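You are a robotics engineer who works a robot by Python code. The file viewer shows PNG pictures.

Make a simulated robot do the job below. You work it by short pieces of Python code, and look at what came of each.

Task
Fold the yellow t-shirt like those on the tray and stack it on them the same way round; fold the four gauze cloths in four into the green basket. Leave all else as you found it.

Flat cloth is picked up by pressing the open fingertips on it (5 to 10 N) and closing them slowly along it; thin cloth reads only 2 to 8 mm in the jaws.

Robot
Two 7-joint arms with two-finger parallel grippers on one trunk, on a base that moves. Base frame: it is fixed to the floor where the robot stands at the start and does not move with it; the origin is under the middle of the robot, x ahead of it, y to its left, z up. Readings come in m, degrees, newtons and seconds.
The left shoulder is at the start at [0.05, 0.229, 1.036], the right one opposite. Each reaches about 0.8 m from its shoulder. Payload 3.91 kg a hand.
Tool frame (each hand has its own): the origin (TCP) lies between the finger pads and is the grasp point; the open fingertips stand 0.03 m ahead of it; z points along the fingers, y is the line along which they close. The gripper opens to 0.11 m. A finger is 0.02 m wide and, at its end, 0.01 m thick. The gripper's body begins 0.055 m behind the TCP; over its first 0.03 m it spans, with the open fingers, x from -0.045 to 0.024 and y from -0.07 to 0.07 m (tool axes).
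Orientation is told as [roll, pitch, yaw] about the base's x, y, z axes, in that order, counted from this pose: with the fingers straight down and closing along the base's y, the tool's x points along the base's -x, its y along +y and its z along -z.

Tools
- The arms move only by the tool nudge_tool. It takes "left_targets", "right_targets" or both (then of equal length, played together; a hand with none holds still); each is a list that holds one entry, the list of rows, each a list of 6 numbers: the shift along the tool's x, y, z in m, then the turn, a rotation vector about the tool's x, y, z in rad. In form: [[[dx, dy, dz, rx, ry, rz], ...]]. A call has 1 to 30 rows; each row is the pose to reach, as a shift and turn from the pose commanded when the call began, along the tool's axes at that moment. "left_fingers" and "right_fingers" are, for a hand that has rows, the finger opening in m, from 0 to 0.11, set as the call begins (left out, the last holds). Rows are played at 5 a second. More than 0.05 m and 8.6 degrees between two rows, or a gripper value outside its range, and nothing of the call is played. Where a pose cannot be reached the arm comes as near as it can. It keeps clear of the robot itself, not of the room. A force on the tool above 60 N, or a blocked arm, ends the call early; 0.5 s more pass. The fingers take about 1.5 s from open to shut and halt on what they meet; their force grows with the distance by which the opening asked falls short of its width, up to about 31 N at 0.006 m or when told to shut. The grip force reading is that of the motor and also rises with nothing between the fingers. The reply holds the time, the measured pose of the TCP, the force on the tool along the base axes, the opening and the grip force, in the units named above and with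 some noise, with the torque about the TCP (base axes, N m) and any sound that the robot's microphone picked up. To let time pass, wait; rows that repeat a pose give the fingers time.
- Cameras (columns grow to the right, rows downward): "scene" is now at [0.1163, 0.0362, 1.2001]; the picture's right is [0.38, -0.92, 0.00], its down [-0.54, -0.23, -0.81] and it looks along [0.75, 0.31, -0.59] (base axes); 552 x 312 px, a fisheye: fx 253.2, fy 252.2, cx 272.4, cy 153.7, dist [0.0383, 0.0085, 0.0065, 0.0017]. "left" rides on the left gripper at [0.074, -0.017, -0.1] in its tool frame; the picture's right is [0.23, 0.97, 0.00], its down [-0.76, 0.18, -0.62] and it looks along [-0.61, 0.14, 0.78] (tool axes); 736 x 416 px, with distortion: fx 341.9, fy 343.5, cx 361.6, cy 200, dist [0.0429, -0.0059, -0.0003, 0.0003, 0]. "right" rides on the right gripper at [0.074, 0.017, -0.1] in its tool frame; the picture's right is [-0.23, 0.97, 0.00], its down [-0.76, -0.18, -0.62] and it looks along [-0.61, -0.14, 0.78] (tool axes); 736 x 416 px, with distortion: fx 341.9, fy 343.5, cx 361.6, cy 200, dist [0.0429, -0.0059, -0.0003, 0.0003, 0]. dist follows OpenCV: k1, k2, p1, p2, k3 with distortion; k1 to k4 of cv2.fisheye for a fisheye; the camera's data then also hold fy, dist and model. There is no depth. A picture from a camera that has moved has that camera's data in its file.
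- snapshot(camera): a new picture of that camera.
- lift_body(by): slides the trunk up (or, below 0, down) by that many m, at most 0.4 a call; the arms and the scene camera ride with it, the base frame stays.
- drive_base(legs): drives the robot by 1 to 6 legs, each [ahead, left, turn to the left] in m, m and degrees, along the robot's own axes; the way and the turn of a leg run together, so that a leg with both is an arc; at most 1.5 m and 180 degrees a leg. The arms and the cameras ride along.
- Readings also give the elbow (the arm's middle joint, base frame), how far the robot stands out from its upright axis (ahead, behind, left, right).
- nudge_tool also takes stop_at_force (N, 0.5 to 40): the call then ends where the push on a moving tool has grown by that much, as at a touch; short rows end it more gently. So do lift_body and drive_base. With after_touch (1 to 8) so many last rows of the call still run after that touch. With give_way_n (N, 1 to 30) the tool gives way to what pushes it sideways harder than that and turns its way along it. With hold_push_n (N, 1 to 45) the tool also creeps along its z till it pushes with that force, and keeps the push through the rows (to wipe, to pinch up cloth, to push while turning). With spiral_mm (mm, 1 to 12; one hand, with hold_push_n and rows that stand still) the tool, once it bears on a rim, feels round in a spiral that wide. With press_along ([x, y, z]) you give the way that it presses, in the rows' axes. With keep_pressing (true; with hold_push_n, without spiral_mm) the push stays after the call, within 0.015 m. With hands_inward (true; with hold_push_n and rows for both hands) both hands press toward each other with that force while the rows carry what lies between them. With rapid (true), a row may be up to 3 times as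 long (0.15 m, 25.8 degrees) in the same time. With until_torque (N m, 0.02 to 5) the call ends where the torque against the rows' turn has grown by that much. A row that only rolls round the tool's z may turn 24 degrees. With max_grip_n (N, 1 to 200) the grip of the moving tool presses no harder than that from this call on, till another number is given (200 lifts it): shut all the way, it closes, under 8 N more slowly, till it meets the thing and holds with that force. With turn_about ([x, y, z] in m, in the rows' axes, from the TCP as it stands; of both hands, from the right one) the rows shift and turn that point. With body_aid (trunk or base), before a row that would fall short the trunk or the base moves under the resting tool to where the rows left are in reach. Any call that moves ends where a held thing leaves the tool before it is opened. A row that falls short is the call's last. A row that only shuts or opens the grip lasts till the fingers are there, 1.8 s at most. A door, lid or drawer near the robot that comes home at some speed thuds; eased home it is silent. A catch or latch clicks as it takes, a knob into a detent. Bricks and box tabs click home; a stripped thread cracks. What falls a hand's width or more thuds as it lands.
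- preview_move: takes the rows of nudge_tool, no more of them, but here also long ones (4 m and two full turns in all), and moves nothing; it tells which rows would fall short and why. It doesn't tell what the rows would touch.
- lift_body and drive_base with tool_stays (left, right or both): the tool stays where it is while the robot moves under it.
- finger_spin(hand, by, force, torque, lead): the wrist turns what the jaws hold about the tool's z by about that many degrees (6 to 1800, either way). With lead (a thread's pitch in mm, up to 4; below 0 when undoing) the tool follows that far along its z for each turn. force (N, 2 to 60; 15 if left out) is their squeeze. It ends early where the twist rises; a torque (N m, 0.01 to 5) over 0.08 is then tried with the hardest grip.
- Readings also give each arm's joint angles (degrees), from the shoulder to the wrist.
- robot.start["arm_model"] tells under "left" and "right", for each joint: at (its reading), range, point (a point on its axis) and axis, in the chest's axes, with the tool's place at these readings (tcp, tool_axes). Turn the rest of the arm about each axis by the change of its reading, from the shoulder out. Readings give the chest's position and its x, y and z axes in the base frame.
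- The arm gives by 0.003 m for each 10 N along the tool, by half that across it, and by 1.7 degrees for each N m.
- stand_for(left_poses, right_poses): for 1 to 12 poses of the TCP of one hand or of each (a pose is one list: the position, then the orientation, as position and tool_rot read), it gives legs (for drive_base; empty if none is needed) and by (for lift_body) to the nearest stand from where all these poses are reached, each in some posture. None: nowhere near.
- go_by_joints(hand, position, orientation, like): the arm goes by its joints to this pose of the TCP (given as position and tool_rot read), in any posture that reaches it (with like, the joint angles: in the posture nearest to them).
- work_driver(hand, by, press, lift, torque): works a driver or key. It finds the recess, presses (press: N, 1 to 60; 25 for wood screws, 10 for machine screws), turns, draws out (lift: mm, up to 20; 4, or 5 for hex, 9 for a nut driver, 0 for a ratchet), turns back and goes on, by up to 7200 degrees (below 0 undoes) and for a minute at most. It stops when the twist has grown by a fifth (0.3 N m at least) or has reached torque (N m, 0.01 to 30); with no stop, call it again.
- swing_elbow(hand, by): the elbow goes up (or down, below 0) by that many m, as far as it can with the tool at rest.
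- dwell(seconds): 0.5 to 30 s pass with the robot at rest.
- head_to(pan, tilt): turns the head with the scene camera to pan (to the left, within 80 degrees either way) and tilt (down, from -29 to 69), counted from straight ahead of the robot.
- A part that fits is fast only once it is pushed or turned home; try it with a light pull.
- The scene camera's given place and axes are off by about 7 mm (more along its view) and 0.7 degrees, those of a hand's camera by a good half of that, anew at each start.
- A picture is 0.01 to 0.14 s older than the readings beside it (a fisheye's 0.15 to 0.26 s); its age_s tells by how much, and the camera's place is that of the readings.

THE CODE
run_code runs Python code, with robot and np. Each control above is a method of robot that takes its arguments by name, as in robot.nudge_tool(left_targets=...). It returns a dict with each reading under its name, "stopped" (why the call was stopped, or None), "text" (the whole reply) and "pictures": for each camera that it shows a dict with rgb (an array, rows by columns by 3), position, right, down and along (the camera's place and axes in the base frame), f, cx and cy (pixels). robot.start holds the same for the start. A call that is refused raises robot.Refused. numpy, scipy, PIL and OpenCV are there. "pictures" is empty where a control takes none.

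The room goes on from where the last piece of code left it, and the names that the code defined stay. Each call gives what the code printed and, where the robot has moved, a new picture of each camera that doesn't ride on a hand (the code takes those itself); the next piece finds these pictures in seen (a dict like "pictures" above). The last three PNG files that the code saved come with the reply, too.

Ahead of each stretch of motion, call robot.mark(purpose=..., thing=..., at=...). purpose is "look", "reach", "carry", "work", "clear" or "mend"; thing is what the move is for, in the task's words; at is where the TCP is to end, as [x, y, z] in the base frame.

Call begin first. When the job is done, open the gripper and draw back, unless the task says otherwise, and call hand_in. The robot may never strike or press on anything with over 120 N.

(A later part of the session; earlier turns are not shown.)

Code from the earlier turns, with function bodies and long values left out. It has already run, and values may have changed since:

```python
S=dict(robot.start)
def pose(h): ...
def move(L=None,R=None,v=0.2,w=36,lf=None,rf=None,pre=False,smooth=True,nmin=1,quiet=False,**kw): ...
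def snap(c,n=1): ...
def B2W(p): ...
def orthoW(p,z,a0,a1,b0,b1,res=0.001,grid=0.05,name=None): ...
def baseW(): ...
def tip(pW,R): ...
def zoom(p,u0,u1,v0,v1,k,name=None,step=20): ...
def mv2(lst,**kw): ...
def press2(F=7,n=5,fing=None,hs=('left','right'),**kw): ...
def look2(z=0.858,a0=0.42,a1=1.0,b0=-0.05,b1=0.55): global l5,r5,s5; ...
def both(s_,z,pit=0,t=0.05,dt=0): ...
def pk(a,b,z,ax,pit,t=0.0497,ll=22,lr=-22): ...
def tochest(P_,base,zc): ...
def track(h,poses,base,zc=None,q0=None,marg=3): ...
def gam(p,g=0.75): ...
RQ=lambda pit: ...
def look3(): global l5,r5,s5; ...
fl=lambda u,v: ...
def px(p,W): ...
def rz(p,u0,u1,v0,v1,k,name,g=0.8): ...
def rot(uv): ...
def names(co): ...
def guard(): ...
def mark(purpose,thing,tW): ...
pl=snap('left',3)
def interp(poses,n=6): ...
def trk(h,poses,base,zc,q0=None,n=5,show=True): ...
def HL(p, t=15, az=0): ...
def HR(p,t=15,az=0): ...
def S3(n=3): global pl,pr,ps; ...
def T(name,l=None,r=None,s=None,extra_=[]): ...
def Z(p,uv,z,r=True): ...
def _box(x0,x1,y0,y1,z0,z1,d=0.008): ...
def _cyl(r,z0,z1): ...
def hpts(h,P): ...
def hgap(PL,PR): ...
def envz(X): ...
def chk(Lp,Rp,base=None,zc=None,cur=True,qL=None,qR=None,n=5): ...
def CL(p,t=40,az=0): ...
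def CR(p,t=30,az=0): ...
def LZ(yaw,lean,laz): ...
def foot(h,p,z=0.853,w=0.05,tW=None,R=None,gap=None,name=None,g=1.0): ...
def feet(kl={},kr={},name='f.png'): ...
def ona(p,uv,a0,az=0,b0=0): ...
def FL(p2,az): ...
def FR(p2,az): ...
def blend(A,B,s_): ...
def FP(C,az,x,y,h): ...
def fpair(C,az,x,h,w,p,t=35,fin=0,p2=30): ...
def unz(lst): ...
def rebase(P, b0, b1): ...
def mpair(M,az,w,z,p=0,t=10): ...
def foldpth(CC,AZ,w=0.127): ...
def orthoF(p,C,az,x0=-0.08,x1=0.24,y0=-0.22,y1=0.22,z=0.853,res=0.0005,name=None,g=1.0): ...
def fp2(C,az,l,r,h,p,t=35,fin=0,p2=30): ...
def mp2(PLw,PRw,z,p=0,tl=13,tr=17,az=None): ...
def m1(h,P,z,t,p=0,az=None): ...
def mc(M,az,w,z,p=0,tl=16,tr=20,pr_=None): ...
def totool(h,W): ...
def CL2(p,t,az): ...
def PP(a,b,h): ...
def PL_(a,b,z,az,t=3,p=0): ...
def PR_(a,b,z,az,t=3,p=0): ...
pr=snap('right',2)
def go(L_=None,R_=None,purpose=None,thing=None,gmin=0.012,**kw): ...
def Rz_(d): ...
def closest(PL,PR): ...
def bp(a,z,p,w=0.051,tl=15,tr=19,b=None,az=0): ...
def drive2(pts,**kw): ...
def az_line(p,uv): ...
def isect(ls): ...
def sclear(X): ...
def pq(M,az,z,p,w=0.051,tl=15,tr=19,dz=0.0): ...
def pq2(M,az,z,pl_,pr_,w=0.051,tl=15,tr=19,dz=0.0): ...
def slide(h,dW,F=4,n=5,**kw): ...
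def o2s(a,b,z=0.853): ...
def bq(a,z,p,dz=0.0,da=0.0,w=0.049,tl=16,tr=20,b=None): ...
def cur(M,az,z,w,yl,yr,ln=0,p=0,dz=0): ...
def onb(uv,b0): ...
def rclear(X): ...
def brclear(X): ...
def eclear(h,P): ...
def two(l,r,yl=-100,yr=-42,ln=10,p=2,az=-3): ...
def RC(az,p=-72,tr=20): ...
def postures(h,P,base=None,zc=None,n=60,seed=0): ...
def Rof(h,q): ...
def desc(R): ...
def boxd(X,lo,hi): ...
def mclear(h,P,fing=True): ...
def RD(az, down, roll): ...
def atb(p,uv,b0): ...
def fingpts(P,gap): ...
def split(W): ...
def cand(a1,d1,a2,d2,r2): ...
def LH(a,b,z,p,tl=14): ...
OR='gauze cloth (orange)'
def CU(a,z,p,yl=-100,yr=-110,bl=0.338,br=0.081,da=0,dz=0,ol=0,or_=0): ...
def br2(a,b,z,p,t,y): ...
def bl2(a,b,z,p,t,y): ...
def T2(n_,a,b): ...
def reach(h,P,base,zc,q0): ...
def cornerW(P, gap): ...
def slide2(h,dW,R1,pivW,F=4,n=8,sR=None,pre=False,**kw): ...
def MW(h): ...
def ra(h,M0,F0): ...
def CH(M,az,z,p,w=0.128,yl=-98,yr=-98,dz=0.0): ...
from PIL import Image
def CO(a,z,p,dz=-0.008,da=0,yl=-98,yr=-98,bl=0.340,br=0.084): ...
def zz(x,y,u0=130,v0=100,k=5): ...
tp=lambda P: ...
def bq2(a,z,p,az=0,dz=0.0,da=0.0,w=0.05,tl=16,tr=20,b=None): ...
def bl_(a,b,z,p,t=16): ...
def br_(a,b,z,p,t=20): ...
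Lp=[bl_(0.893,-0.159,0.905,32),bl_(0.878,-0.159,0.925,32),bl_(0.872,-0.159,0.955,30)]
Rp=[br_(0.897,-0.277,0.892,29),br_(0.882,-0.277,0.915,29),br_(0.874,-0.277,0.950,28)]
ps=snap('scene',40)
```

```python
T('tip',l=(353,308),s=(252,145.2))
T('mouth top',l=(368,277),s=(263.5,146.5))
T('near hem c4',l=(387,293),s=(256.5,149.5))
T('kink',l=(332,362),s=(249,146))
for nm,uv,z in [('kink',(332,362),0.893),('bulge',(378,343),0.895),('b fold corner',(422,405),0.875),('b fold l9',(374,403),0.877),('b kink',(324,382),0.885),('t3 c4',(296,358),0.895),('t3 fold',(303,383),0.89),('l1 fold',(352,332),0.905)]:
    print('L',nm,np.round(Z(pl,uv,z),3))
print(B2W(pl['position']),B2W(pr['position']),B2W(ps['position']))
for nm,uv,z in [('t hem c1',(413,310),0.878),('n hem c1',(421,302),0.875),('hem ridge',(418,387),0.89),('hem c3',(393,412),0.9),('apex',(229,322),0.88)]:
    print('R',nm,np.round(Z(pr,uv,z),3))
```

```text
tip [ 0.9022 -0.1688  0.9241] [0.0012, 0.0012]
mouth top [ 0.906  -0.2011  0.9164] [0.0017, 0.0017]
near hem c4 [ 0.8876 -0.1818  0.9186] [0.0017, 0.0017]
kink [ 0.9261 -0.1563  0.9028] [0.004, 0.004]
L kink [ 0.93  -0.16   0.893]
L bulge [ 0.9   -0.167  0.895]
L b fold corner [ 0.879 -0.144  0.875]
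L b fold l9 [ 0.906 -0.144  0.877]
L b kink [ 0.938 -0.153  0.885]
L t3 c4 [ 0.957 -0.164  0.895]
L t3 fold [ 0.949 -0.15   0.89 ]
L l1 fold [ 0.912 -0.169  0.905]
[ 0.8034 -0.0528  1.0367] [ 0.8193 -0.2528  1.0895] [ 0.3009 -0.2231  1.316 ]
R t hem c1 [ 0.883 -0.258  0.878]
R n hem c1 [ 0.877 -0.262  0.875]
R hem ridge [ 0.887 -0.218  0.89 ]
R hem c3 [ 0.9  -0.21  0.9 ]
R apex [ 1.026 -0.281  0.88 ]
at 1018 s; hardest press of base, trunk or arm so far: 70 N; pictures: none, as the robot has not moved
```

```python
Lp=[bl_(0.915,-0.172,0.952,34),bl_(0.945,-0.180,0.930,36),bl_(0.948,-0.180,0.908,35)]
ok=go(Lp,None,'mend',OR,v=0.09,w=25,lf=0.003)
Lp=[bl_(0.925,-0.175,0.900,33),bl_(0.903,-0.167,0.890,31),bl_(0.889,-0.162,0.880,30)]
print([round(eclear('left',P),3) for P in Lp])
if ok: ok=go(Lp,None,'work',OR,v=0.025,w=20,stop_at_force=4)
S3(5)
rz(pl,160,640,130,416,2,'a.png'); rz(pr,260,560,230,416,3,'b.png'); zoom(ps,220,320,100,185,9,'c.png',20)
```

```text
min gap 0.047 env 0.018 elbR b -0.51
preview 7 rows: left hand would fall short: row 6, 7 (row 6: the arm is stretched; short by 0.003 m and 0.0 degrees; the last pose is in reach with the trunk moved by -0.05 m; with body_aid the robot looks for a place from which the rows are in reach)
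NOT MOVED
0 L 0.000 [90, 20, -92, 61, 82, -55, -49] R 0.000 [97, 14, -109, 54, -73, 46, -59] elbR b -0.51 z 1.18 elbL z 1.15 gap 0.054 env 0.046 0.053
1 L 0.000 [88, 11, -90, 45, 83, -51, -59] R 0.000 [97, 14, -109, 54, -73, 46, -59] elbR b -0.51 z 1.18 elbL z 1.14 gap 0.047 env 0.058 0.053
2 L 0.000 [85, 0, -87, 23, 87, -47, -73] R 0.000 [97, 14, -109, 54, -73, 46, -59] elbR b -0.51 z 1.18 elbL z 1.12 gap 0.047 env 0.039 0.053
3 L 0.002 [83, -7, -83, 8, 91, -47, -84] R 0.000 [97, 14, -109, 54, -73, 46, -59] elbR b -0.51 z 1.18 elbL z 1.12 gap 0.049 env 0.018 0.053
[np.float64(0.027), np.float64(0.032), np.float64(0.002)]
at 1018 s; hardest press of base, trunk or arm so far: 70 N; pictures: scene, a.png, b.png, c.png
```

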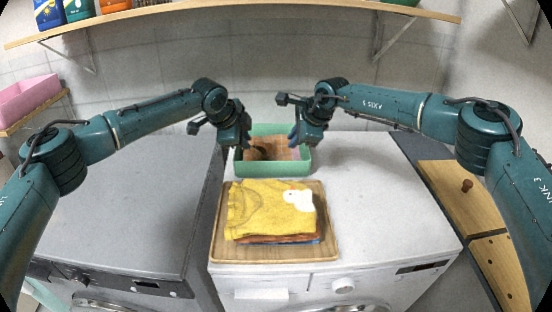

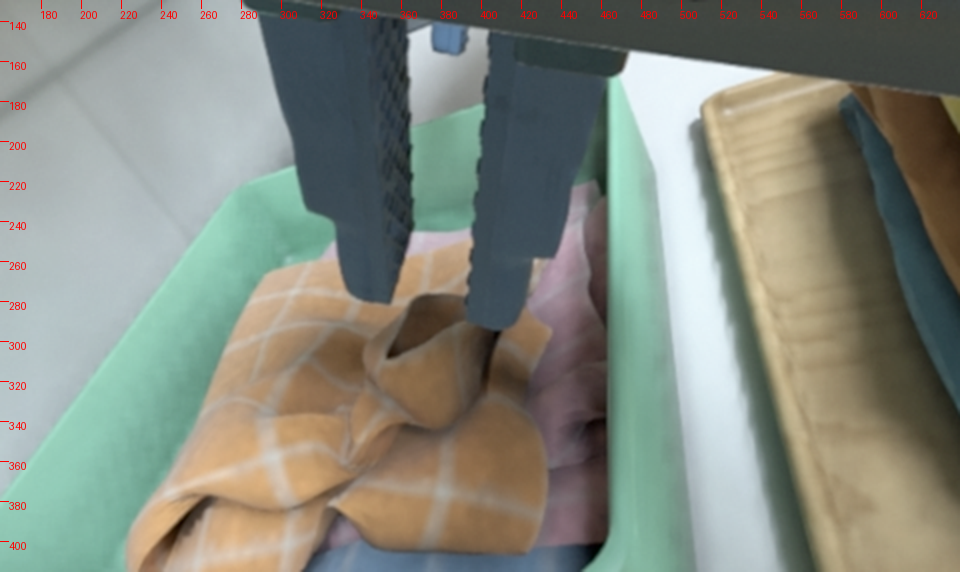

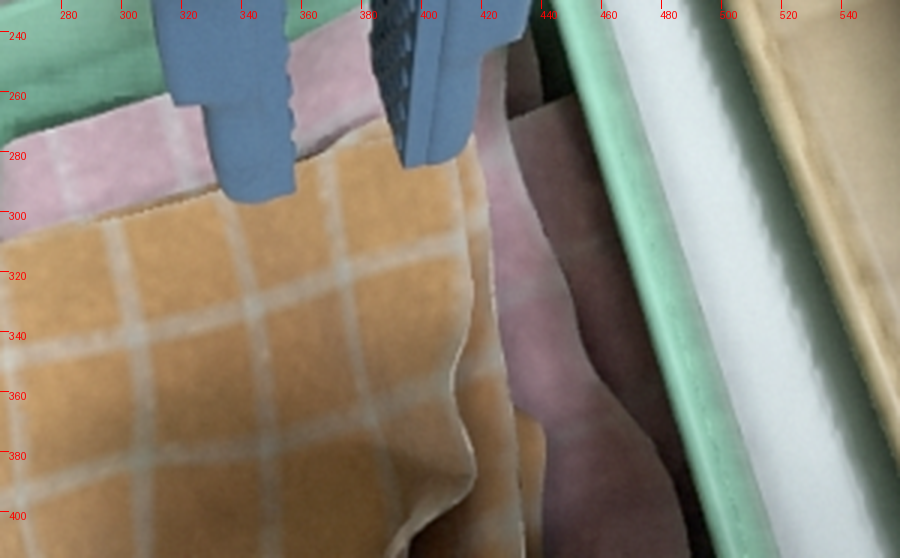

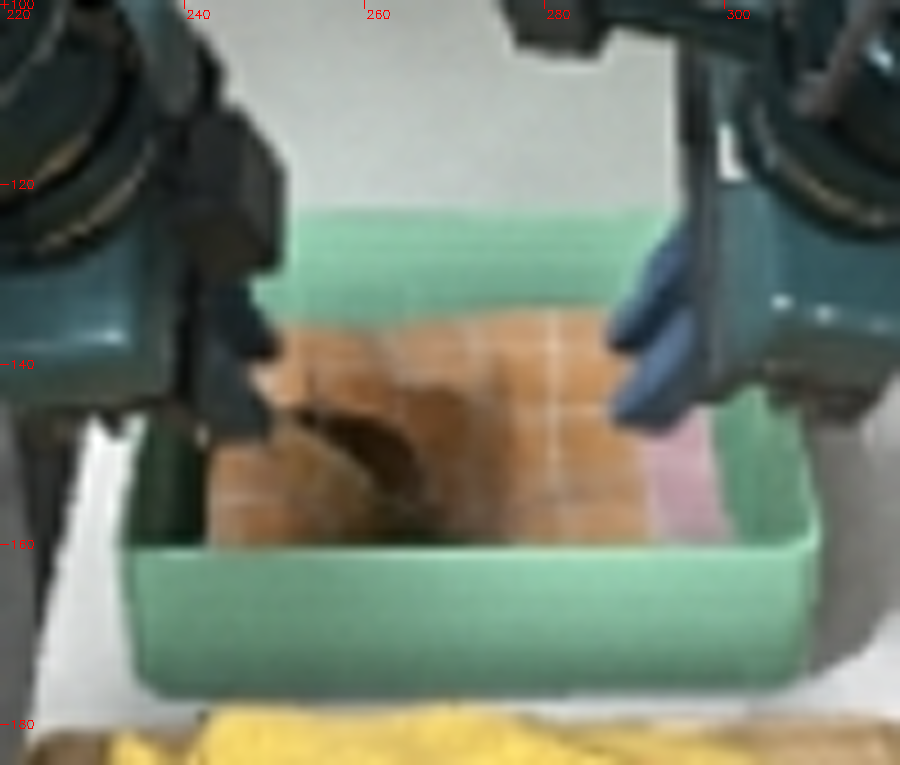

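```python
for P_ in [bl_(0.889,-0.162,0.880,30),bl_(0.889,-0.163,0.881,24),bl_(0.887,-0.163,0.882,20),bl_(0.939,-0.178,0.908,37),bl_(0.925,-0.175,0.900,32)]:
    X=hpts('left',P_); d=X[:,2]-envz(X); i=np.argsort(d)[:3]; print(np.round(np.c_[X[i],d[i]],3).tolist(), move(L=[P_],pre=True)['text'][:90])
```

```text
preview 3 rows: every row is in reach
[[0.769, -0.157, 0.947, 0.002], [0.769, -0.158, 0.947, 0.002], [0.768, -0.131, 0.949, 0.004]] every row is in reach
preview 3 rows: every row is in reach
[[0.769, -0.127, 0.977, 0.032], [0.769, -0.162, 0.978, 0.033], [0.847, -0.117, 0.945, 0.034]] every row is in reach
preview 3 rows: every row is in reach
[[0.842, -0.117, 0.946, 0.035], [0.841, -0.125, 0.948, 0.037], [0.85, -0.117, 0.948, 0.037]] every row is in reach
preview 4 rows: every row is in reach
[[0.844, -0.132, 0.931, 0.02], [0.843, -0.14, 0.933, 0.022], [0.842, -0.148, 0.935, 0.024]] every row is in reach
preview 3 rows: every row is in reach
[[0.847, -0.129, 0.94, 0.029], [0.846, -0.137, 0.942, 0.031], [0.844, -0.145, 0.944, 0.033]] every row is in reach
at 1018 s; hardest press of base, trunk or arm so far: 70 N; pictures: scene
```

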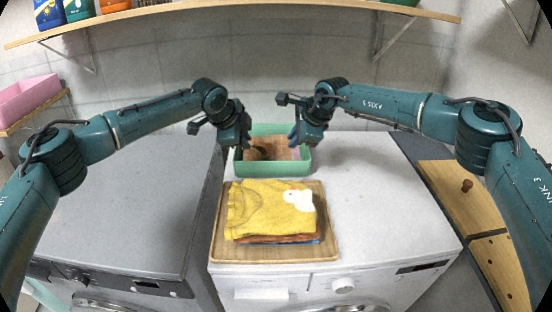

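```python
Lp=[bl_(0.912,-0.172,0.952,34),bl_(0.938,-0.179,0.932,37),bl_(0.939,-0.179,0.909,37)]
ok=go(Lp,None,'mend',OR,v=0.09,w=25,lf=0.003)
Lp=[bl_(0.923,-0.175,0.900,32),bl_(0.903,-0.168,0.891,27),bl_(0.889,-0.163,0.881,23)]
if ok: ok=go(Lp,None,'work',OR,v=0.025,w=20,stop_at_force=4)
S3(5)
rz(pl,160,640,130,416,2,'a.png'); rz(pr,260,560,230,416,3,'b.png'); zoom(ps,220,320,100,185,9,'c.png',20)
```

```text
min gap 0.046 env 0.021 elbR b -0.51
preview 7 rows: every row is in reach
  > left joints allow a turn about the tool's z of: [100.0, -240.0]
  > hardest press of base, trunk or arm so far: 70 N
  > stops so far: 2
  left [0.9344, 0.0697, 0.9313] [37.6, -12.8, -85.1] F [-0.5, 1.0, 0.2] gap 0.002 0.1 q [82.1, 2.0, -86.6, 27.8, 83.3, -45.0, -69.2]
  t 1019.4 base [0.2292, -0.1717, 14.3] chest [0.2279, -0.1698, 1.1503]
min gap 0.053 env 0.021 elbR b -0.51
preview 12 rows: every row is in reach
  > left joints allow a turn about the tool's z of: [100.0, -230.0]
  > hardest press of base, trunk or arm so far: 70 N
  > stops so far: 2
  left [0.8882, 0.0756, 0.9076] [24.0, -14.8, -81.5] F [-0.2, 0.8, 0.5] gap 0.002 0.1 q [82.0, 7.6, -88.0, 36.1, 88.5, -56.4, -65.5]
  t 1022.4 base [0.2292, -0.1717, 14.3] chest [0.2279, -0.1699, 1.1504]
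at 1022 s; hardest press of base, trunk or arm so far: 70 N; pictures: scene, a.png, b.png, c.png
```

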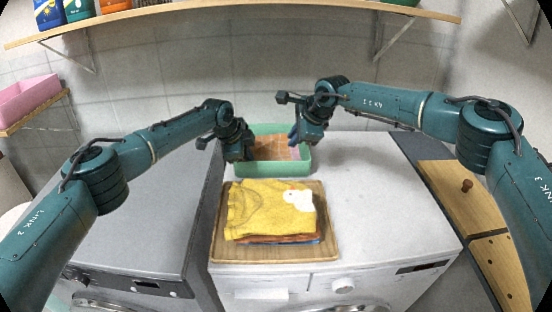

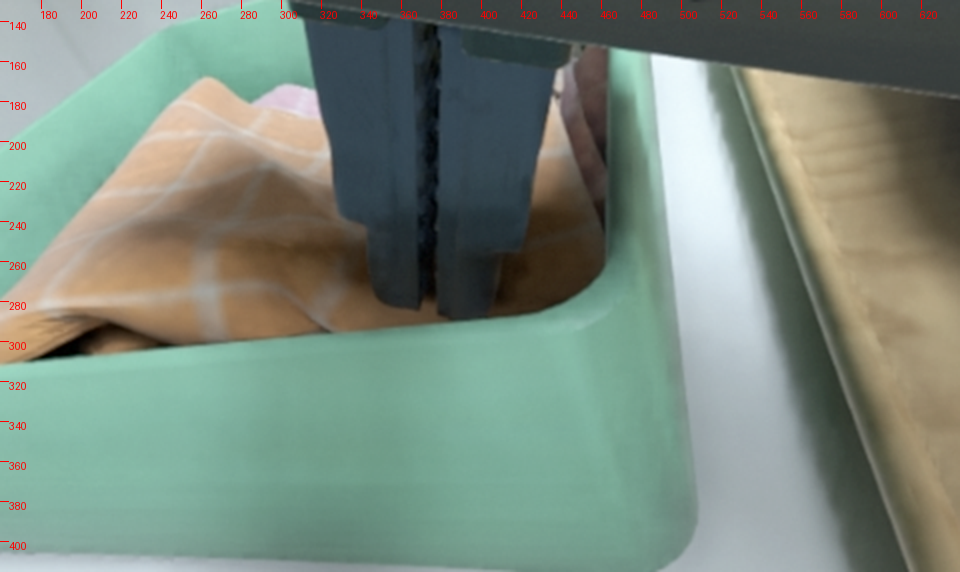

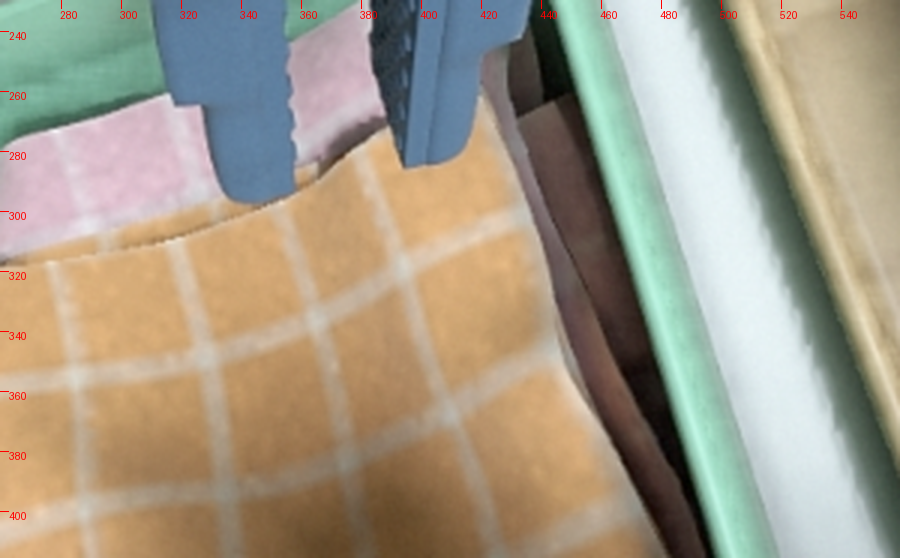

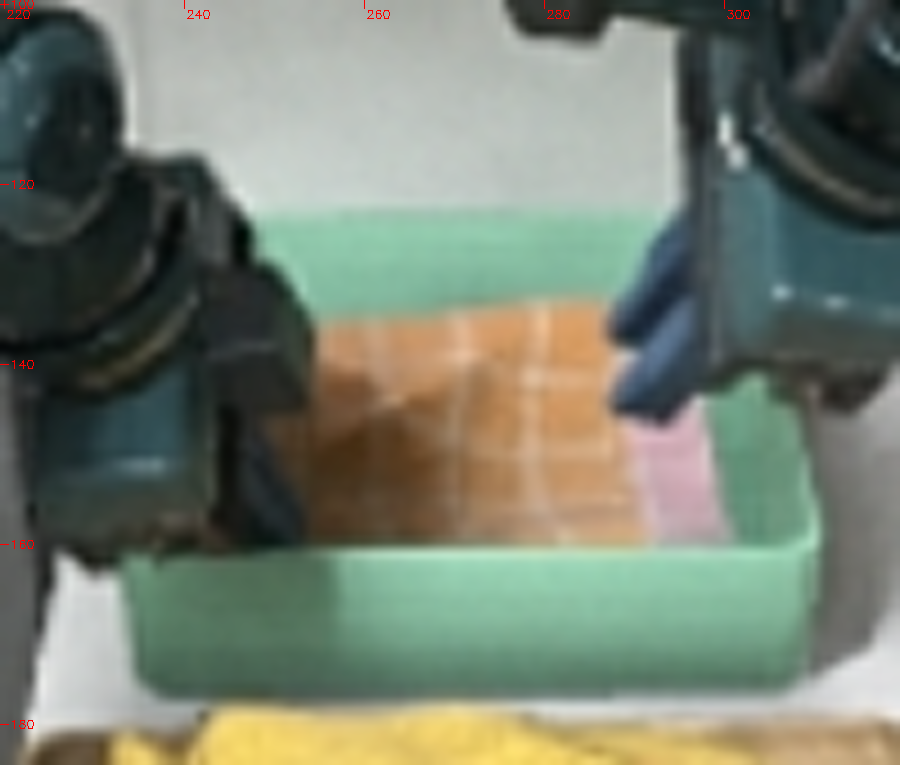

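```python
for nm,uv,z in [('corner',(421,262),0.873),('hem c1',(434,300),0.873),('hem c2',(445,345),0.874),('hem c3',(466,392),0.876),('t1 edge',(379,279),0.876),('t4 edge',(278,317),0.885),('b7 edge',(294,308),0.868),('b8 edge',(331,297),0.866)]:
    print('R',nm,np.round(Z(pr,uv,z),3))
T('t3 c1',r=(329,349),s=(278.8,150))
T('t4 c1',r=(286,355),s=(279,142))
T('apex right',l=(263,168),s=(288,133))
a=orthoW(pr,0.875,0.84,1.06,-0.33,-0.11,res=0.0003,grid=0.05); b=orthoW(pl,0.88,0.84,1.06,-0.33,-0.11,res=0.0003,grid=0.05); Image.fromarray(np.hstack([b,a])).save('c.png')
```

```text
R corner [ 0.871 -0.285  0.873]
R hem c1 [ 0.869 -0.261  0.873]
R hem c2 [ 0.87  -0.235  0.874]
R hem c3 [ 0.865 -0.209  0.876]
R t1 edge [ 0.901 -0.282  0.876]
R t4 edge [ 0.977 -0.274  0.885]
R b7 edge [ 0.975 -0.279  0.868]
R b8 edge [ 0.944 -0.28   0.866]
t3 c1 [ 0.9438 -0.2467  0.8806] [0.0004, 0.0004]
t4 c1 [ 0.9669 -0.2485  0.895 ] [0.0004, 0.0004]
apex right [ 1.0101 -0.279   0.8991] [0.0028, 0.0028]
at 1022 s; hardest press of base, trunk or arm so far: 70 N; pictures: c.png
```

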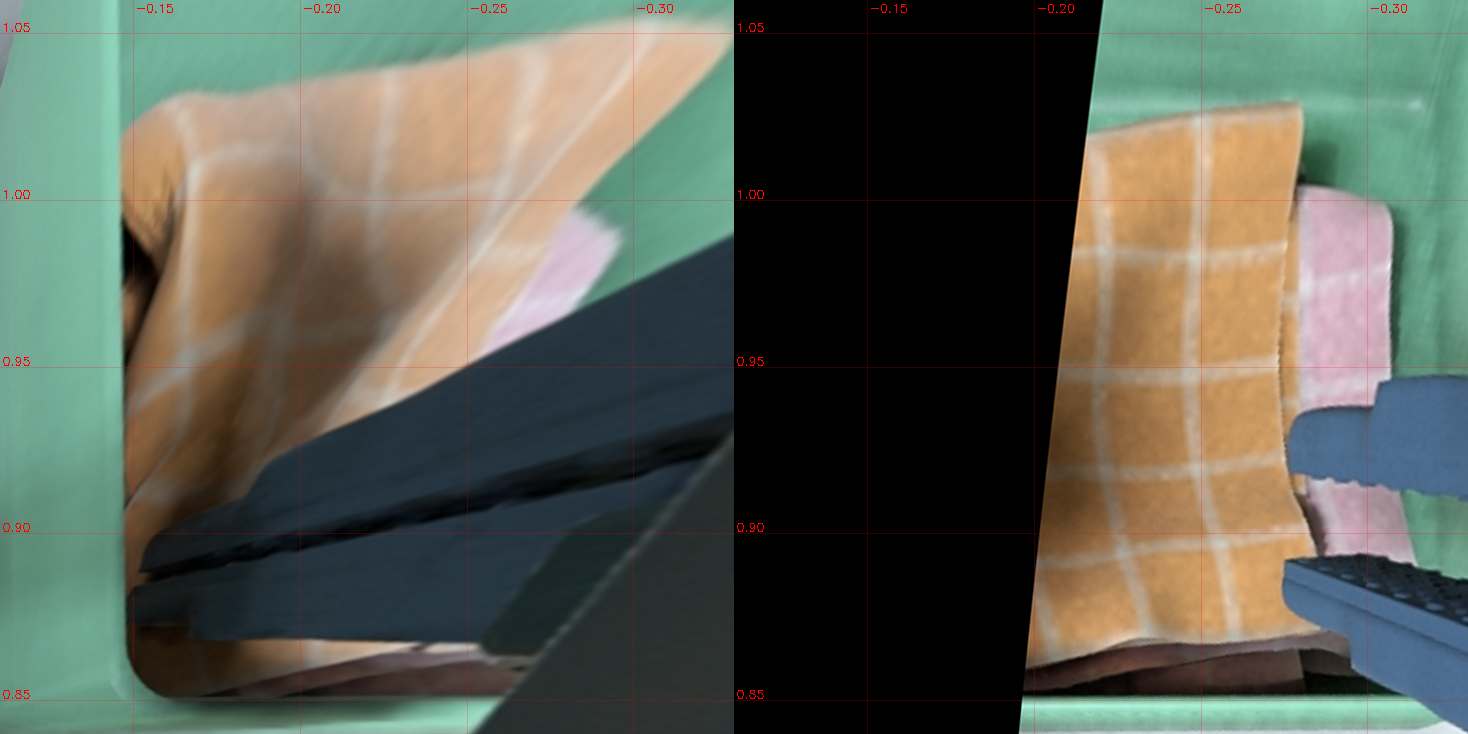

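```python
ok=go([bl_(0.893,-0.163,0.878,24),bl_(0.903,-0.164,0.878,26)],None,'work',OR,v=0.02,w=20,stop_at_force=4)
ok=go([bl_(0.901,-0.164,0.90,27),bl_(0.875,-0.168,0.962,28)],None,'clear',OR,v=0.07,w=20)
S3(8)
rz(pl,160,520,200,416,3,'a.png'); rz(pr,200,560,200,416,3,'b.png'); zoom(ps,220,320,100,185,9,'c.png',20)
```

```text
min gap 0.070 env 0.022 elbR b -0.51
preview 5 rows: every row is in reach
  > left joints allow a turn about the tool's z of: [100.0, -240.0]
  > hardest press of base, trunk or arm so far: 70 N
  > stops so far: 2
  left [0.9003, 0.0759, 0.9036] [26.9, -14.5, -82.3] F [-0.8, 0.9, 0.2] gap 0.002 0.0 q [81.2, 5.3, -87.3, 31.8, 87.8, -53.5, -68.2]
  t 1023.8 base [0.2292, -0.1718, 14.3] chest [0.2278, -0.1698, 1.1504]
min gap 0.045 env 0.021 elbR b -0.51
preview 8 rows: every row is in reach
  > left joints allow a turn about the tool's z of: [120.0, -220.0]
  > hardest press of base, trunk or arm so far: 70 N
  > stops so far: 2
  left [0.8741, 0.0664, 0.9881] [28.8, -13.9, -82.7] F [-0.2, 0.8, -0.1] gap 0.002 0.1 q [90.7, 15.6, -91.1, 55.0, 85.8, -58.3, -52.7]
  t 1025.8 base [0.2292, -0.1717, 14.3] chest [0.228, -0.1696, 1.1478]
at 1026 s; hardest press of base, trunk or arm so far: 70 N; pictures: scene, a.png, b.png, c.png
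```

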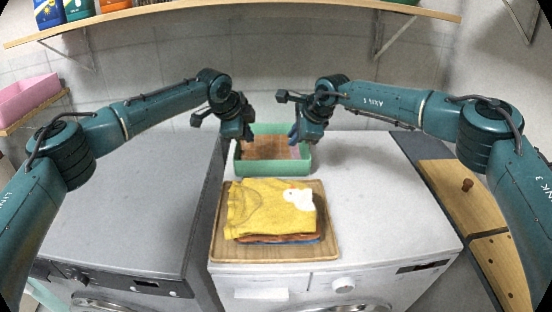

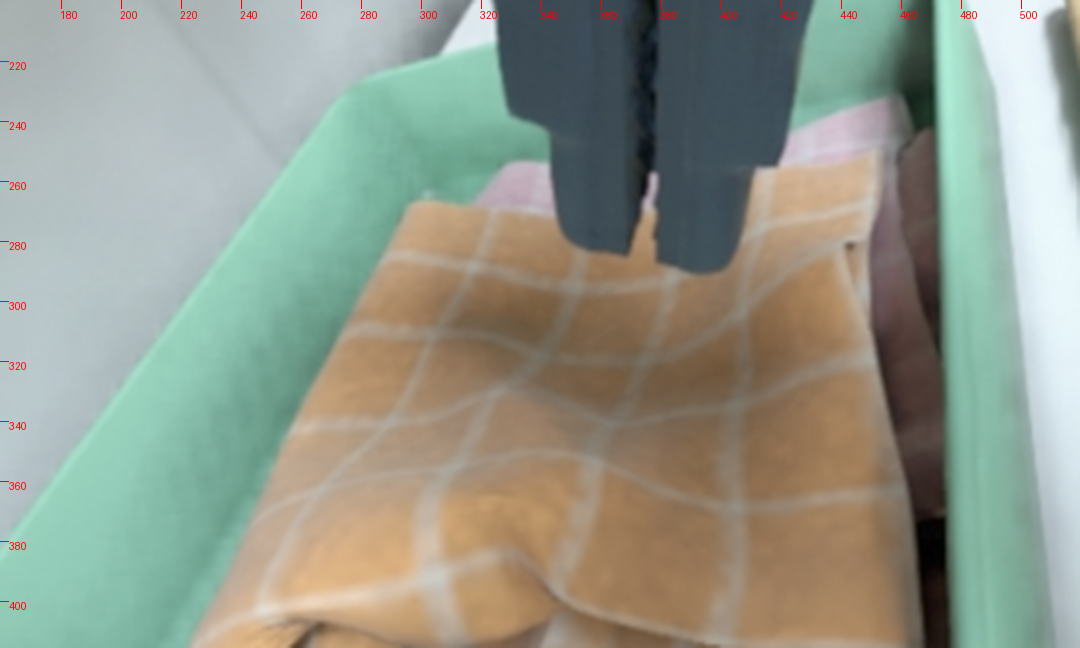

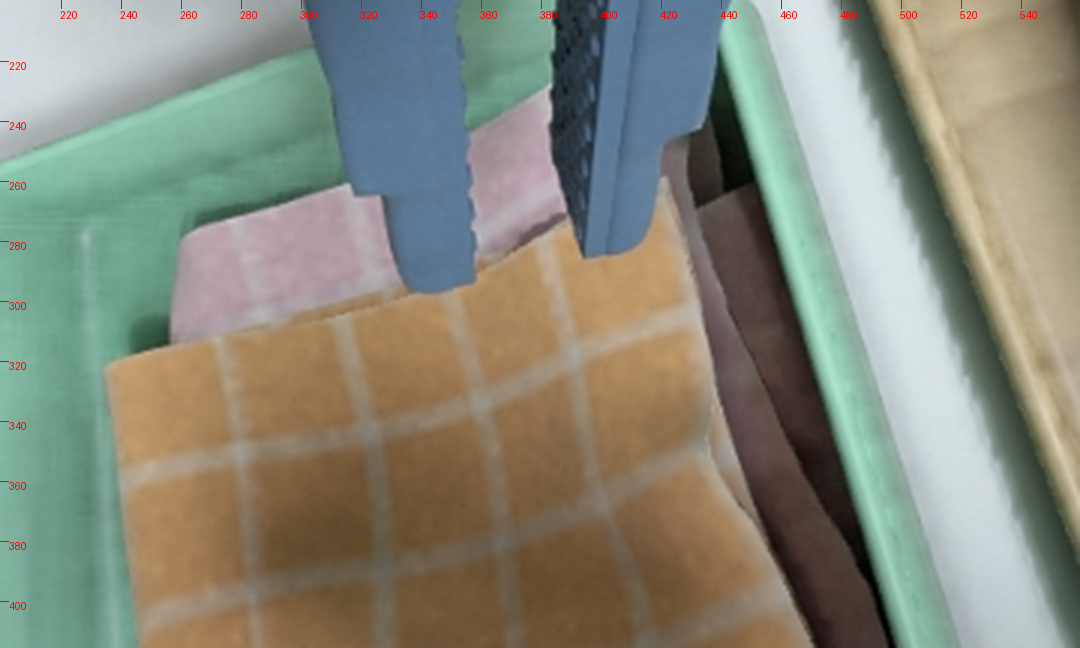

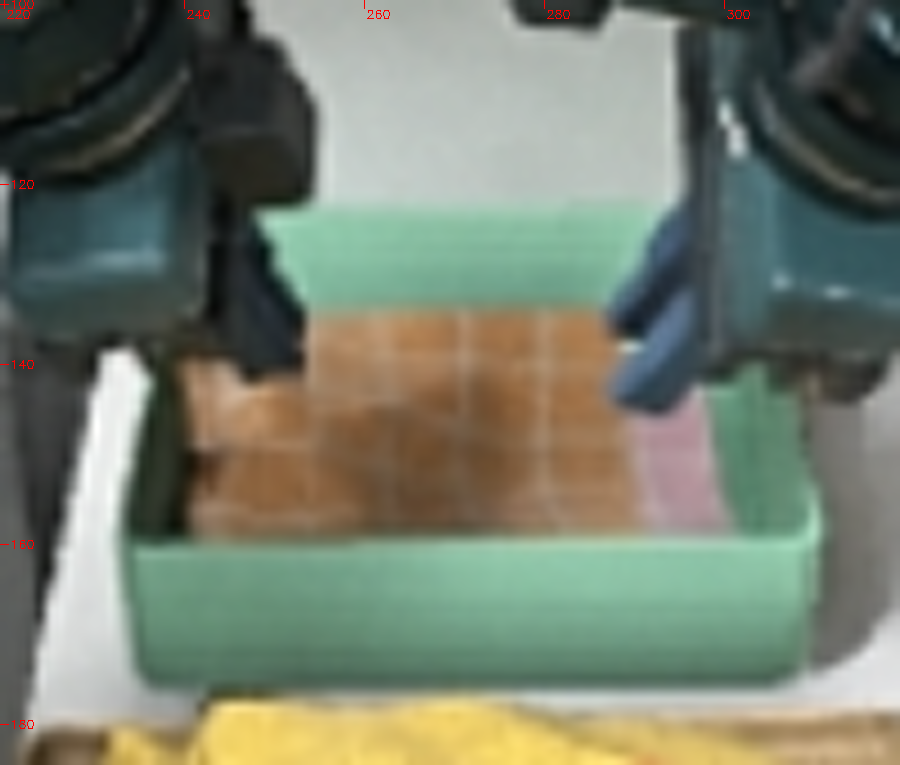

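```python
T('t3 c1',l=(351,295),r=(323,344))
T('t4 c1',l=(318,288),r=(280,351))
T('t3 c2',l=(341,318),r=(327,390))
T('t4 c2',l=(304,311),r=(283,398))
T('apex right',l=(297,267),r=(235,321))
T('corner',l=(452,250),r=(421,259))
T('t3 c3',l=(330,330),s=(262.3,144))
T('t4 c3',l=(293,339),s=(262.3,138))
T('t3 c4',l=(303,357),s=(254,145))
T('t2 c4',l=(358,353),s=(254,149.5))
T('t3 c5',l=(304,391),s=(244.5,144))
T('t4 c5',l=(249,402),s=(241,139.5))
T('t1 c4',l=(403,369),s=(253.5,157))
for nm,uv,z in [('hem fold',(466,414),0.88),('hem c4',(459,363),0.88),('back left',(224,414),0.895)]: print(nm,Z(pl,uv,z))
a=orthoW(pr,0.878,0.84,1.06,-0.33,-0.11,res=0.0003,grid=0.05); b=orthoW(pl,0.884,0.84,1.06,-0.33,-0.11,res=0.0003,grid=0.05); Image.fromarray(np.hstack([b,a])).save('c.png')
```

```text
t3 c1 [ 0.9564 -0.2497  0.8696] [0.0014, 0.0014]
t4 c1 [ 0.9841 -0.2516  0.8812] [0.0016, 0.0016]
t3 c2 [ 0.9549 -0.2217  0.8743] [0.0008, 0.0008]
t4 c2 [ 0.9829 -0.223   0.8851] [0.0017, 0.0017]
apex right [ 1.016  -0.2789  0.8872] [0.0019, 0.0019]
corner [ 0.8728 -0.2882  0.8671] [0.0004, 0.0004]
t3 c3 [ 0.9463 -0.1958  0.8955] [0.0025, 0.0025]
t4 c3 [ 0.979  -0.1943  0.8946] [0.0046, 0.0046]
t3 c4 [ 0.9533 -0.1722  0.8941] [0.0035, 0.0035]
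t2 c4 [ 0.9153 -0.1729  0.8984] [0.0007, 0.0007]
t3 c5 [ 0.9335 -0.1446  0.9076] [0.0008, 0.0008]
t4 c5 [ 0.9557 -0.1334  0.9138] [0.0043, 0.0043]
t1 c4 [ 0.8927 -0.1713  0.8861] [0.002, 0.002]
hem fold [ 0.8579 -0.1491  0.88  ]
hem c4 [ 0.8616 -0.1755  0.88  ]
back left [ 0.9982 -0.1406  0.895 ]
at 1026 s; hardest press of base, trunk or arm so far: 70 N; pictures: c.png
```

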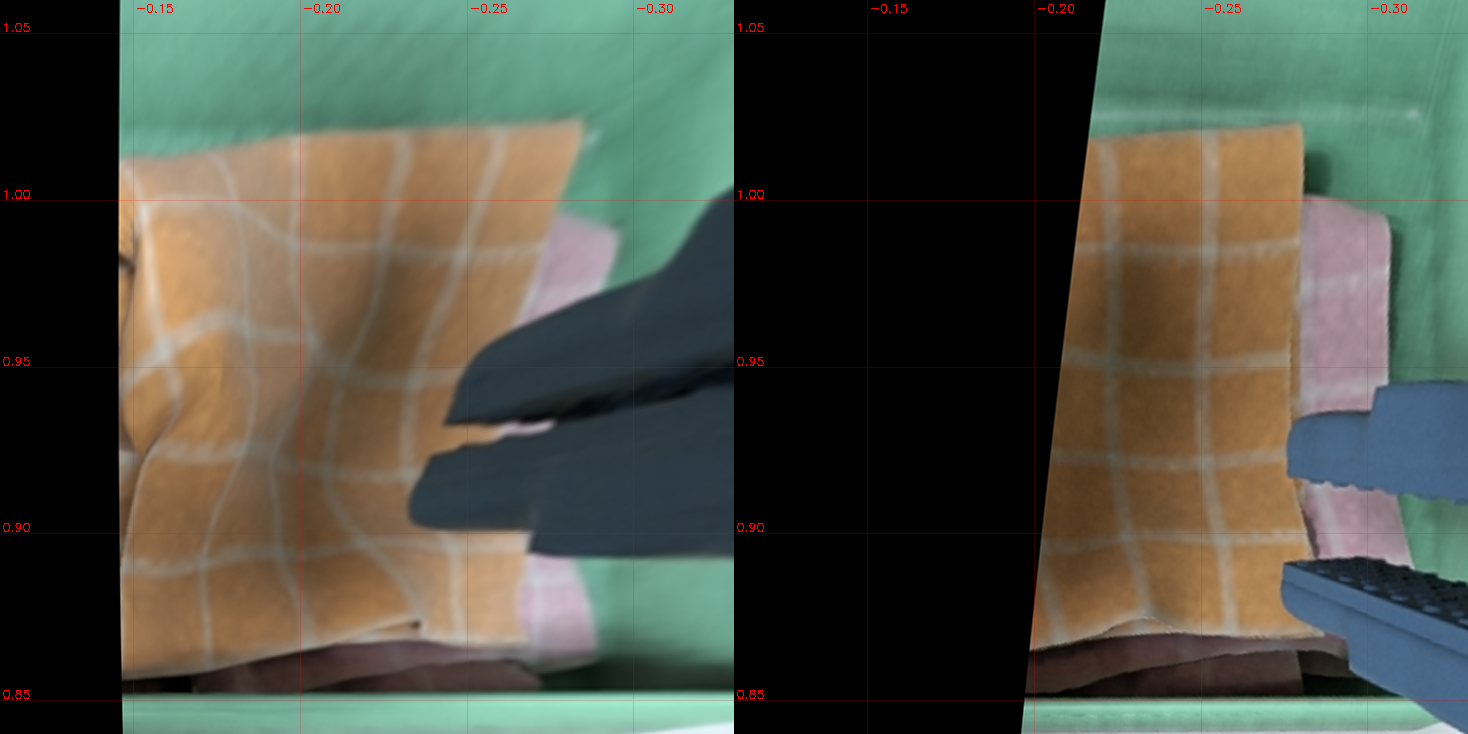

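```python
pl_prev=pl
Lp=[bl_(0.868,-0.105,0.985,28,12)]
Rp=[br_(0.85,-0.30,0.99,28,14)]
ok=go(Lp,Rp,'clear',OR,v=0.1,w=25,lf=0.04,rf=0.04)
S3(10)
rz(pl,200,480,200,416,4,'a.png'); rz(pr,200,480,200,416,4,'b.png')
ps=snap('scene',30); zoom(ps,226,316,112,178,12,'c.png',10)
```

```text
min gap 0.056 env 0.052 elbR b -0.54
preview 5 rows: every row is in reach
  > left joints allow a turn about the tool's z of: [120.0, -220.0]
  > right joints allow a turn about the tool's z of: [230.0, -120.0]
  > hardest press of base, trunk or arm so far: 70 N
  > stops so far: 2
  left [0.8512, 0.1226, 1.0108] [28.7, -10.7, -81.3] F [-0.3, 0.9, -0.1] gap 0.04 0.1 q [93.1, 24.0, -90.6, 62.2, 84.4, -62.5, -53.0]
  right [0.8876, -0.0837, 1.0161] [28.6, 12.3, -68.9] F [0.0, 0.7, 0.3] gap 0.0403 0.1 q [105.9, 18.7, -113.5, 65.5, -77.6, 50.5, -47.9]
  t 1027.3 base [0.2292, -0.1718, 14.3] chest [0.228, -0.1697, 1.1478]
at 1027 s; hardest press of base, trunk or arm so far: 70 N; pictures: scene, a.png, b.png, c.png
```

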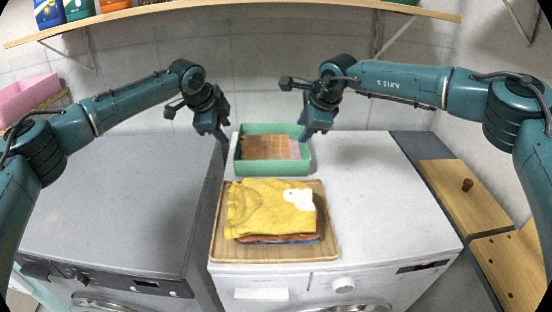

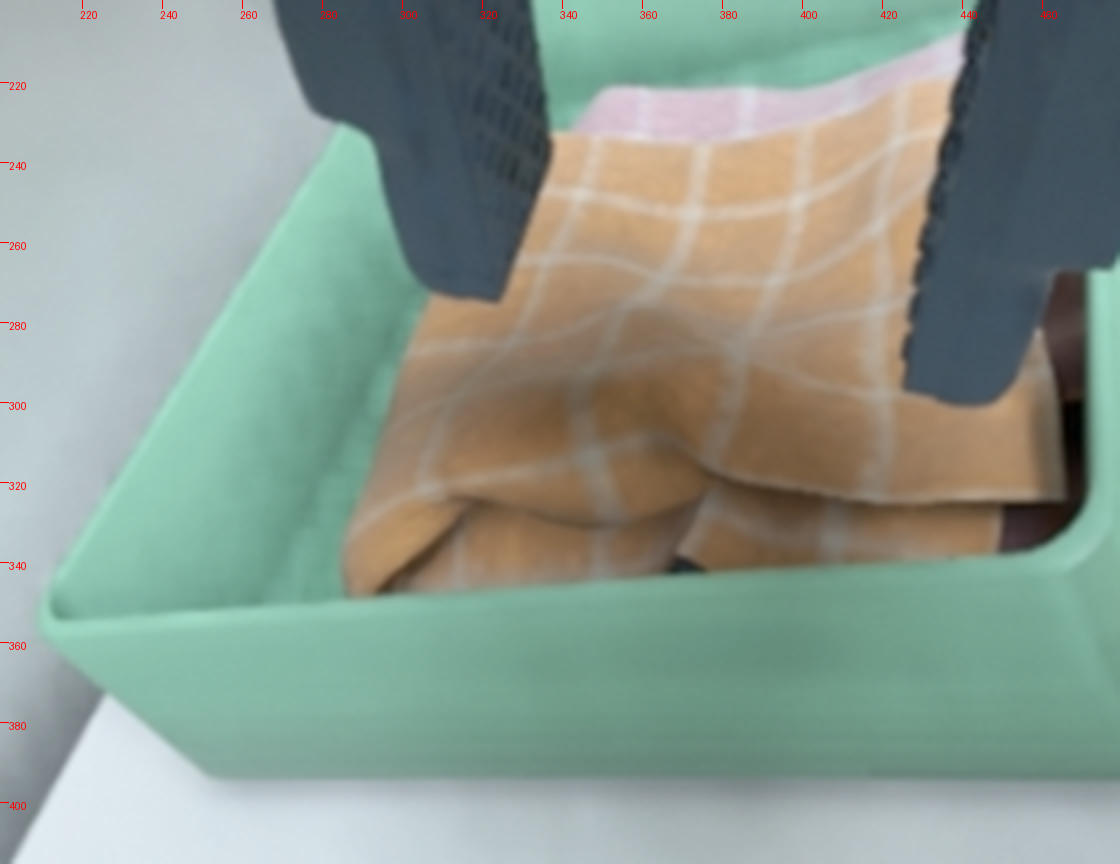

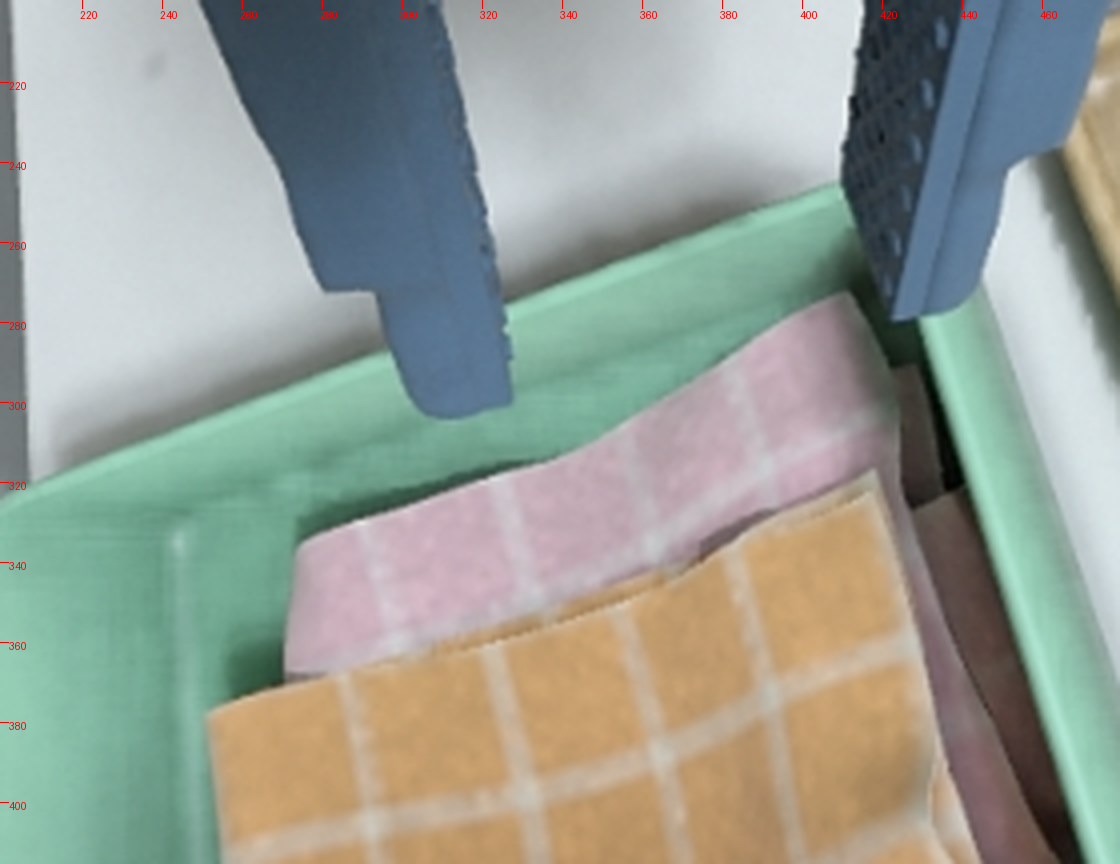

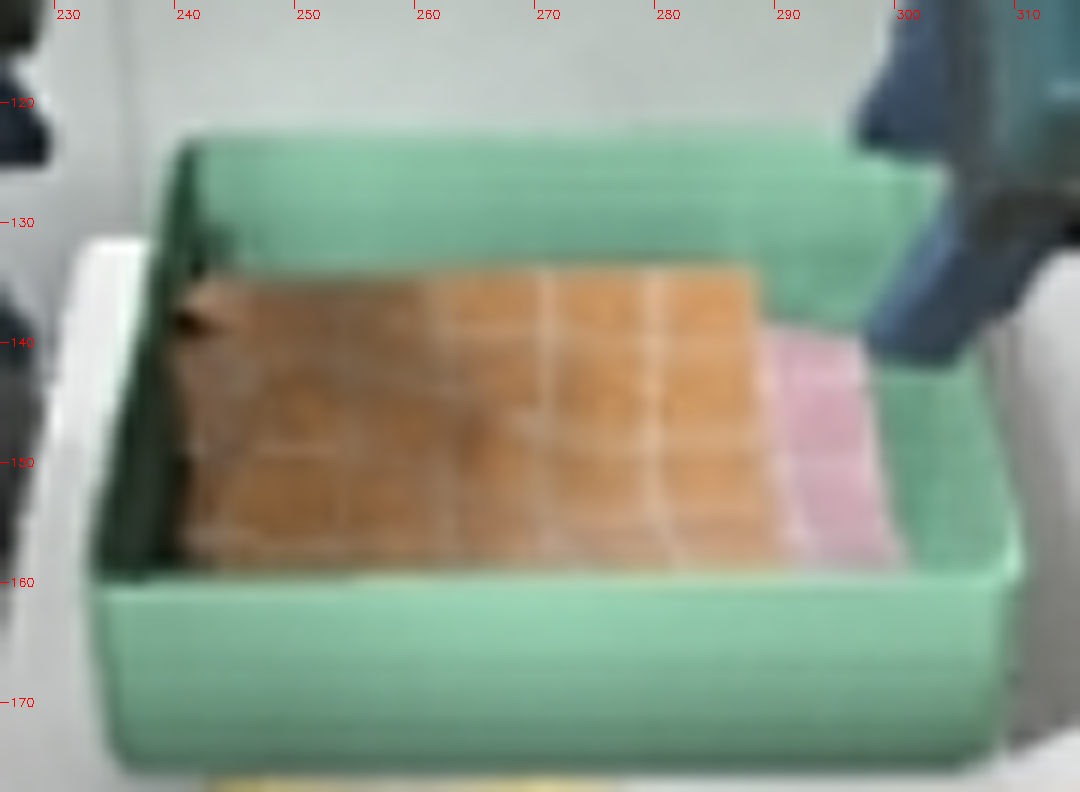

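```python
T2('t3 c5',(304,391),(347,315))
T2('t4 c5',(249,402),(306,322))
T2('t3 c4',(303,357),(346,292))
T2('t2 c4',(358,353),(384,287))
T2('t1 c4',(403,369),(419,299))
T2('t2 c5',(346,398),(378,317))
T2('t1 c5',(401,412),(418,324))
T2('t3 c3',(330,330),(360,276))
T2('t4 c3',(293,339),(328,286))
T2('t3 c1',(351,295),(372,252))
for nm,uv,z in [('top fold corner',(466,324),0.885),('bottom fold corner',(450,331),0.875),('back left',(286,340),0.89)]: print(nm,Z(pl,uv,z))
print(Z(pr,(418,317),0.867),Z(pr,(415,323),0.868))
```

```text
t3 c5 [ 0.9379 -0.1476  0.9037] [0.0, 0.0]
t4 c5 [ 0.9659 -0.1387  0.911 ] [0.0006, 0.0006]
t3 c4 [ 0.9364 -0.159   0.9157] [0.0004, 0.0004]
t2 c4 [ 0.9098 -0.1666  0.9065] [0.0008, 0.0008]
t1 c4 [ 0.8894 -0.1669  0.8896] [0.0001, 0.0001]
t2 c5 [ 0.9131 -0.1455  0.9005] [0.0004, 0.0004]
t1 c5 [ 0.8856 -0.1429  0.893 ] [0.0004, 0.0004]
t3 c3 [ 0.9439 -0.1936  0.8955] [0.0004, 0.0004]
t4 c3 [ 0.9889 -0.2025  0.8804] [0.0007, 0.0007]
t3 c1 [ 0.952  -0.2418  0.8784] [0.0009, 0.0009]
top fold corner [ 0.8562 -0.1462  0.885 ]
bottom fold corner [ 0.8702 -0.1489  0.875 ]
back left [ 1.0009 -0.1407  0.89  ]
[ 0.8717 -0.2892  0.867 ] [ 0.8749 -0.2857  0.868 ]
at 1027 s; hardest press of base, trunk or arm so far: 70 N; pictures: none, as the robot has not moved
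```

```python
q0=np.array(S['left_joint angles'],float)
for base in [baseW(),(0.17,-0.30,-20)]:
  for a_ in (0.945,0.96):
    for lean in (26,32,38,42):
        for laz in (-12,0):
            P0=tip([0.90,-0.15,0.96],LZ(-140,30,laz)); P_=tip([a_,-0.168,0.878],LZ(-180+laz,lean,laz))
            e,Q,E=trk('left',[pose('left'),P0,P_],base,1.148,None,3,False)
            print(np.round(base,2),a_,lean,laz,'err %.4f'%e[-1],'env %.3f'%eclear('left',P_),np.round(Q[-1]).astype(int).tolist())
```

```text
[ 0.18 -0.22 -0.5 ] 0.945 26 -12 err 0.0290 env 0.024 [84, -7, -97, 13, 90, -54, -169]
[ 0.18 -0.22 -0.5 ] 0.945 26 0 err 0.0345 env 0.024 [83, -12, -100, 5, 89, -56, -159]
[ 0.18 -0.22 -0.5 ] 0.945 32 -12 err 0.0126 env 0.015 [83, -7, -98, 12, 90, -49, -169]
[ 0.18 -0.22 -0.5 ] 0.945 32 0 err 0.0342 env 0.015 [83, -10, -99, 11, 81, -51, -153]
[ 0.18 -0.22 -0.5 ] 0.945 38 -12 err 0.0002 env 0.006 [82, -3, -96, 20, 82, -43, -162]
[ 0.18 -0.22 -0.5 ] 0.945 38 0 err 0.0010 env 0.006 [81, -12, -99, 8, 79, -46, -151]
[ 0.18 -0.22 -0.5 ] 0.945 42 -12 err 0.0002 env 0.000 [82, 2, -101, 32, 76, -39, -151]
[ 0.18 -0.22 -0.5 ] 0.945 42 0 err 0.0002 env 0.000 [83, -3, -105, 27, 71, -43, -134]
[ 0.18 -0.22 -0.5 ] 0.96 26 -12 err 0.0470 env 0.024 [83, -10, -96, 5, 92, -54, -169]
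[ 0.18 -0.22 -0.5 ] 0.96 26 0 err 0.0478 env 0.024 [83, -12, -100, 5, 89, -55, -159]
[ 0.18 -0.22 -0.5 ] 0.96 32 -12 err 0.0282 env 0.015 [82, -11, -96, 5, 91, -49, -169]
[ 0.18 -0.22 -0.5 ] 0.96 32 0 err 0.0302 env 0.015 [82, -14, -100, 5, 87, -50, -159]
[ 0.18 -0.22 -0.5 ] 0.96 38 -12 err 0.0105 env 0.006 [81, -7, -99, 11, 89, -42, -169]
[ 0.18 -0.22 -0.5 ] 0.96 38 0 err 0.0222 env 0.006 [81, -10, -101, 10, 79, -45, -150]
[ 0.18 -0.22 -0.5 ] 0.96 42 -12 err 0.0012 env 0.000 [80, -8, -95, 10, 84, -38, -169]
[ 0.18 -0.22 -0.5 ] 0.96 42 0 err 0.0054 env 0.000 [80, -12, -100, 8, 76, -41, -149]
[  0.17  -0.3  -20.  ] 0.945 26 -12 err 0.0001 env 0.024 [86, 41, -99, 54, 84, -55, -155]
[  0.17  -0.3  -20.  ] 0.945 26 0 err 0.0000 env 0.024 [88, 39, -101, 54, 79, -58, -139]
[  0.17  -0.3  -20.  ] 0.945 32 -12 err 0.0000 env 0.015 [87, 45, -101, 62, 77, -49, -148]
[  0.17  -0.3  -20.  ] 0.945 32 0 err 0.0001 env 0.015 [88, 43, -104, 62, 71, -53, -130]
[  0.17  -0.3  -20.  ] 0.945 38 -12 err 0.0002 env 0.006 [87, 48, -103, 68, 69, -43, -139]
[  0.17  -0.3  -20.  ] 0.945 38 0 err 0.0001 env 0.006 [88, 45, -106, 68, 62, -49, -120]
[  0.17  -0.3  -20.  ] 0.945 42 -12 err 0.0002 env 0.000 [86, 50, -105, 72, 62, -39, -132]
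[  0.17  -0.3  -20.  ] 0.945 42 0 err 0.0001 env 0.000 [88, 46, -107, 72, 54, -47, -114]
[  0.17  -0.3  -20.  ] 0.96 26 -12 err 0.0001 env 0.024 [86, 38, -98, 46, 86, -55, -160]
[  0.17  -0.3  -20.  ] 0.96 26 0 err 0.0001 env 0.024 [87, 36, -100, 46, 81, -57, -144]
[  0.17  -0.3  -20.  ] 0.96 32 -12 err 0.0001 env 0.015 [86, 42, -100, 56, 80, -48, -152]
[  0.17  -0.3  -20.  ] 0.96 32 0 err 0.0002 env 0.015 [87, 40, -103, 56, 73, -52, -134]
[  0.17  -0.3  -20.  ] 0.96 38 -12 err 0.0000 env 0.006 [86, 46, -102, 63, 72, -42, -143]
[  0.17  -0.3  -20.  ] 0.96 38 0 err 0.0001 env 0.006 [87, 43, -105, 63, 64, -48, -124]
[  0.17  -0.3  -20.  ] 0.96 42 -12 err 0.0003 env 0.000 [86, 48, -104, 66, 65, -38, -136]
[  0.17  -0.3  -20.  ] 0.96 42 0 err 0.0001 env 0.000 [87, 44, -107, 66, 57, -45, -117]
at 1027 s; hardest press of base, trunk or arm so far: 70 N; pictures: none, as the robot has not moved
```

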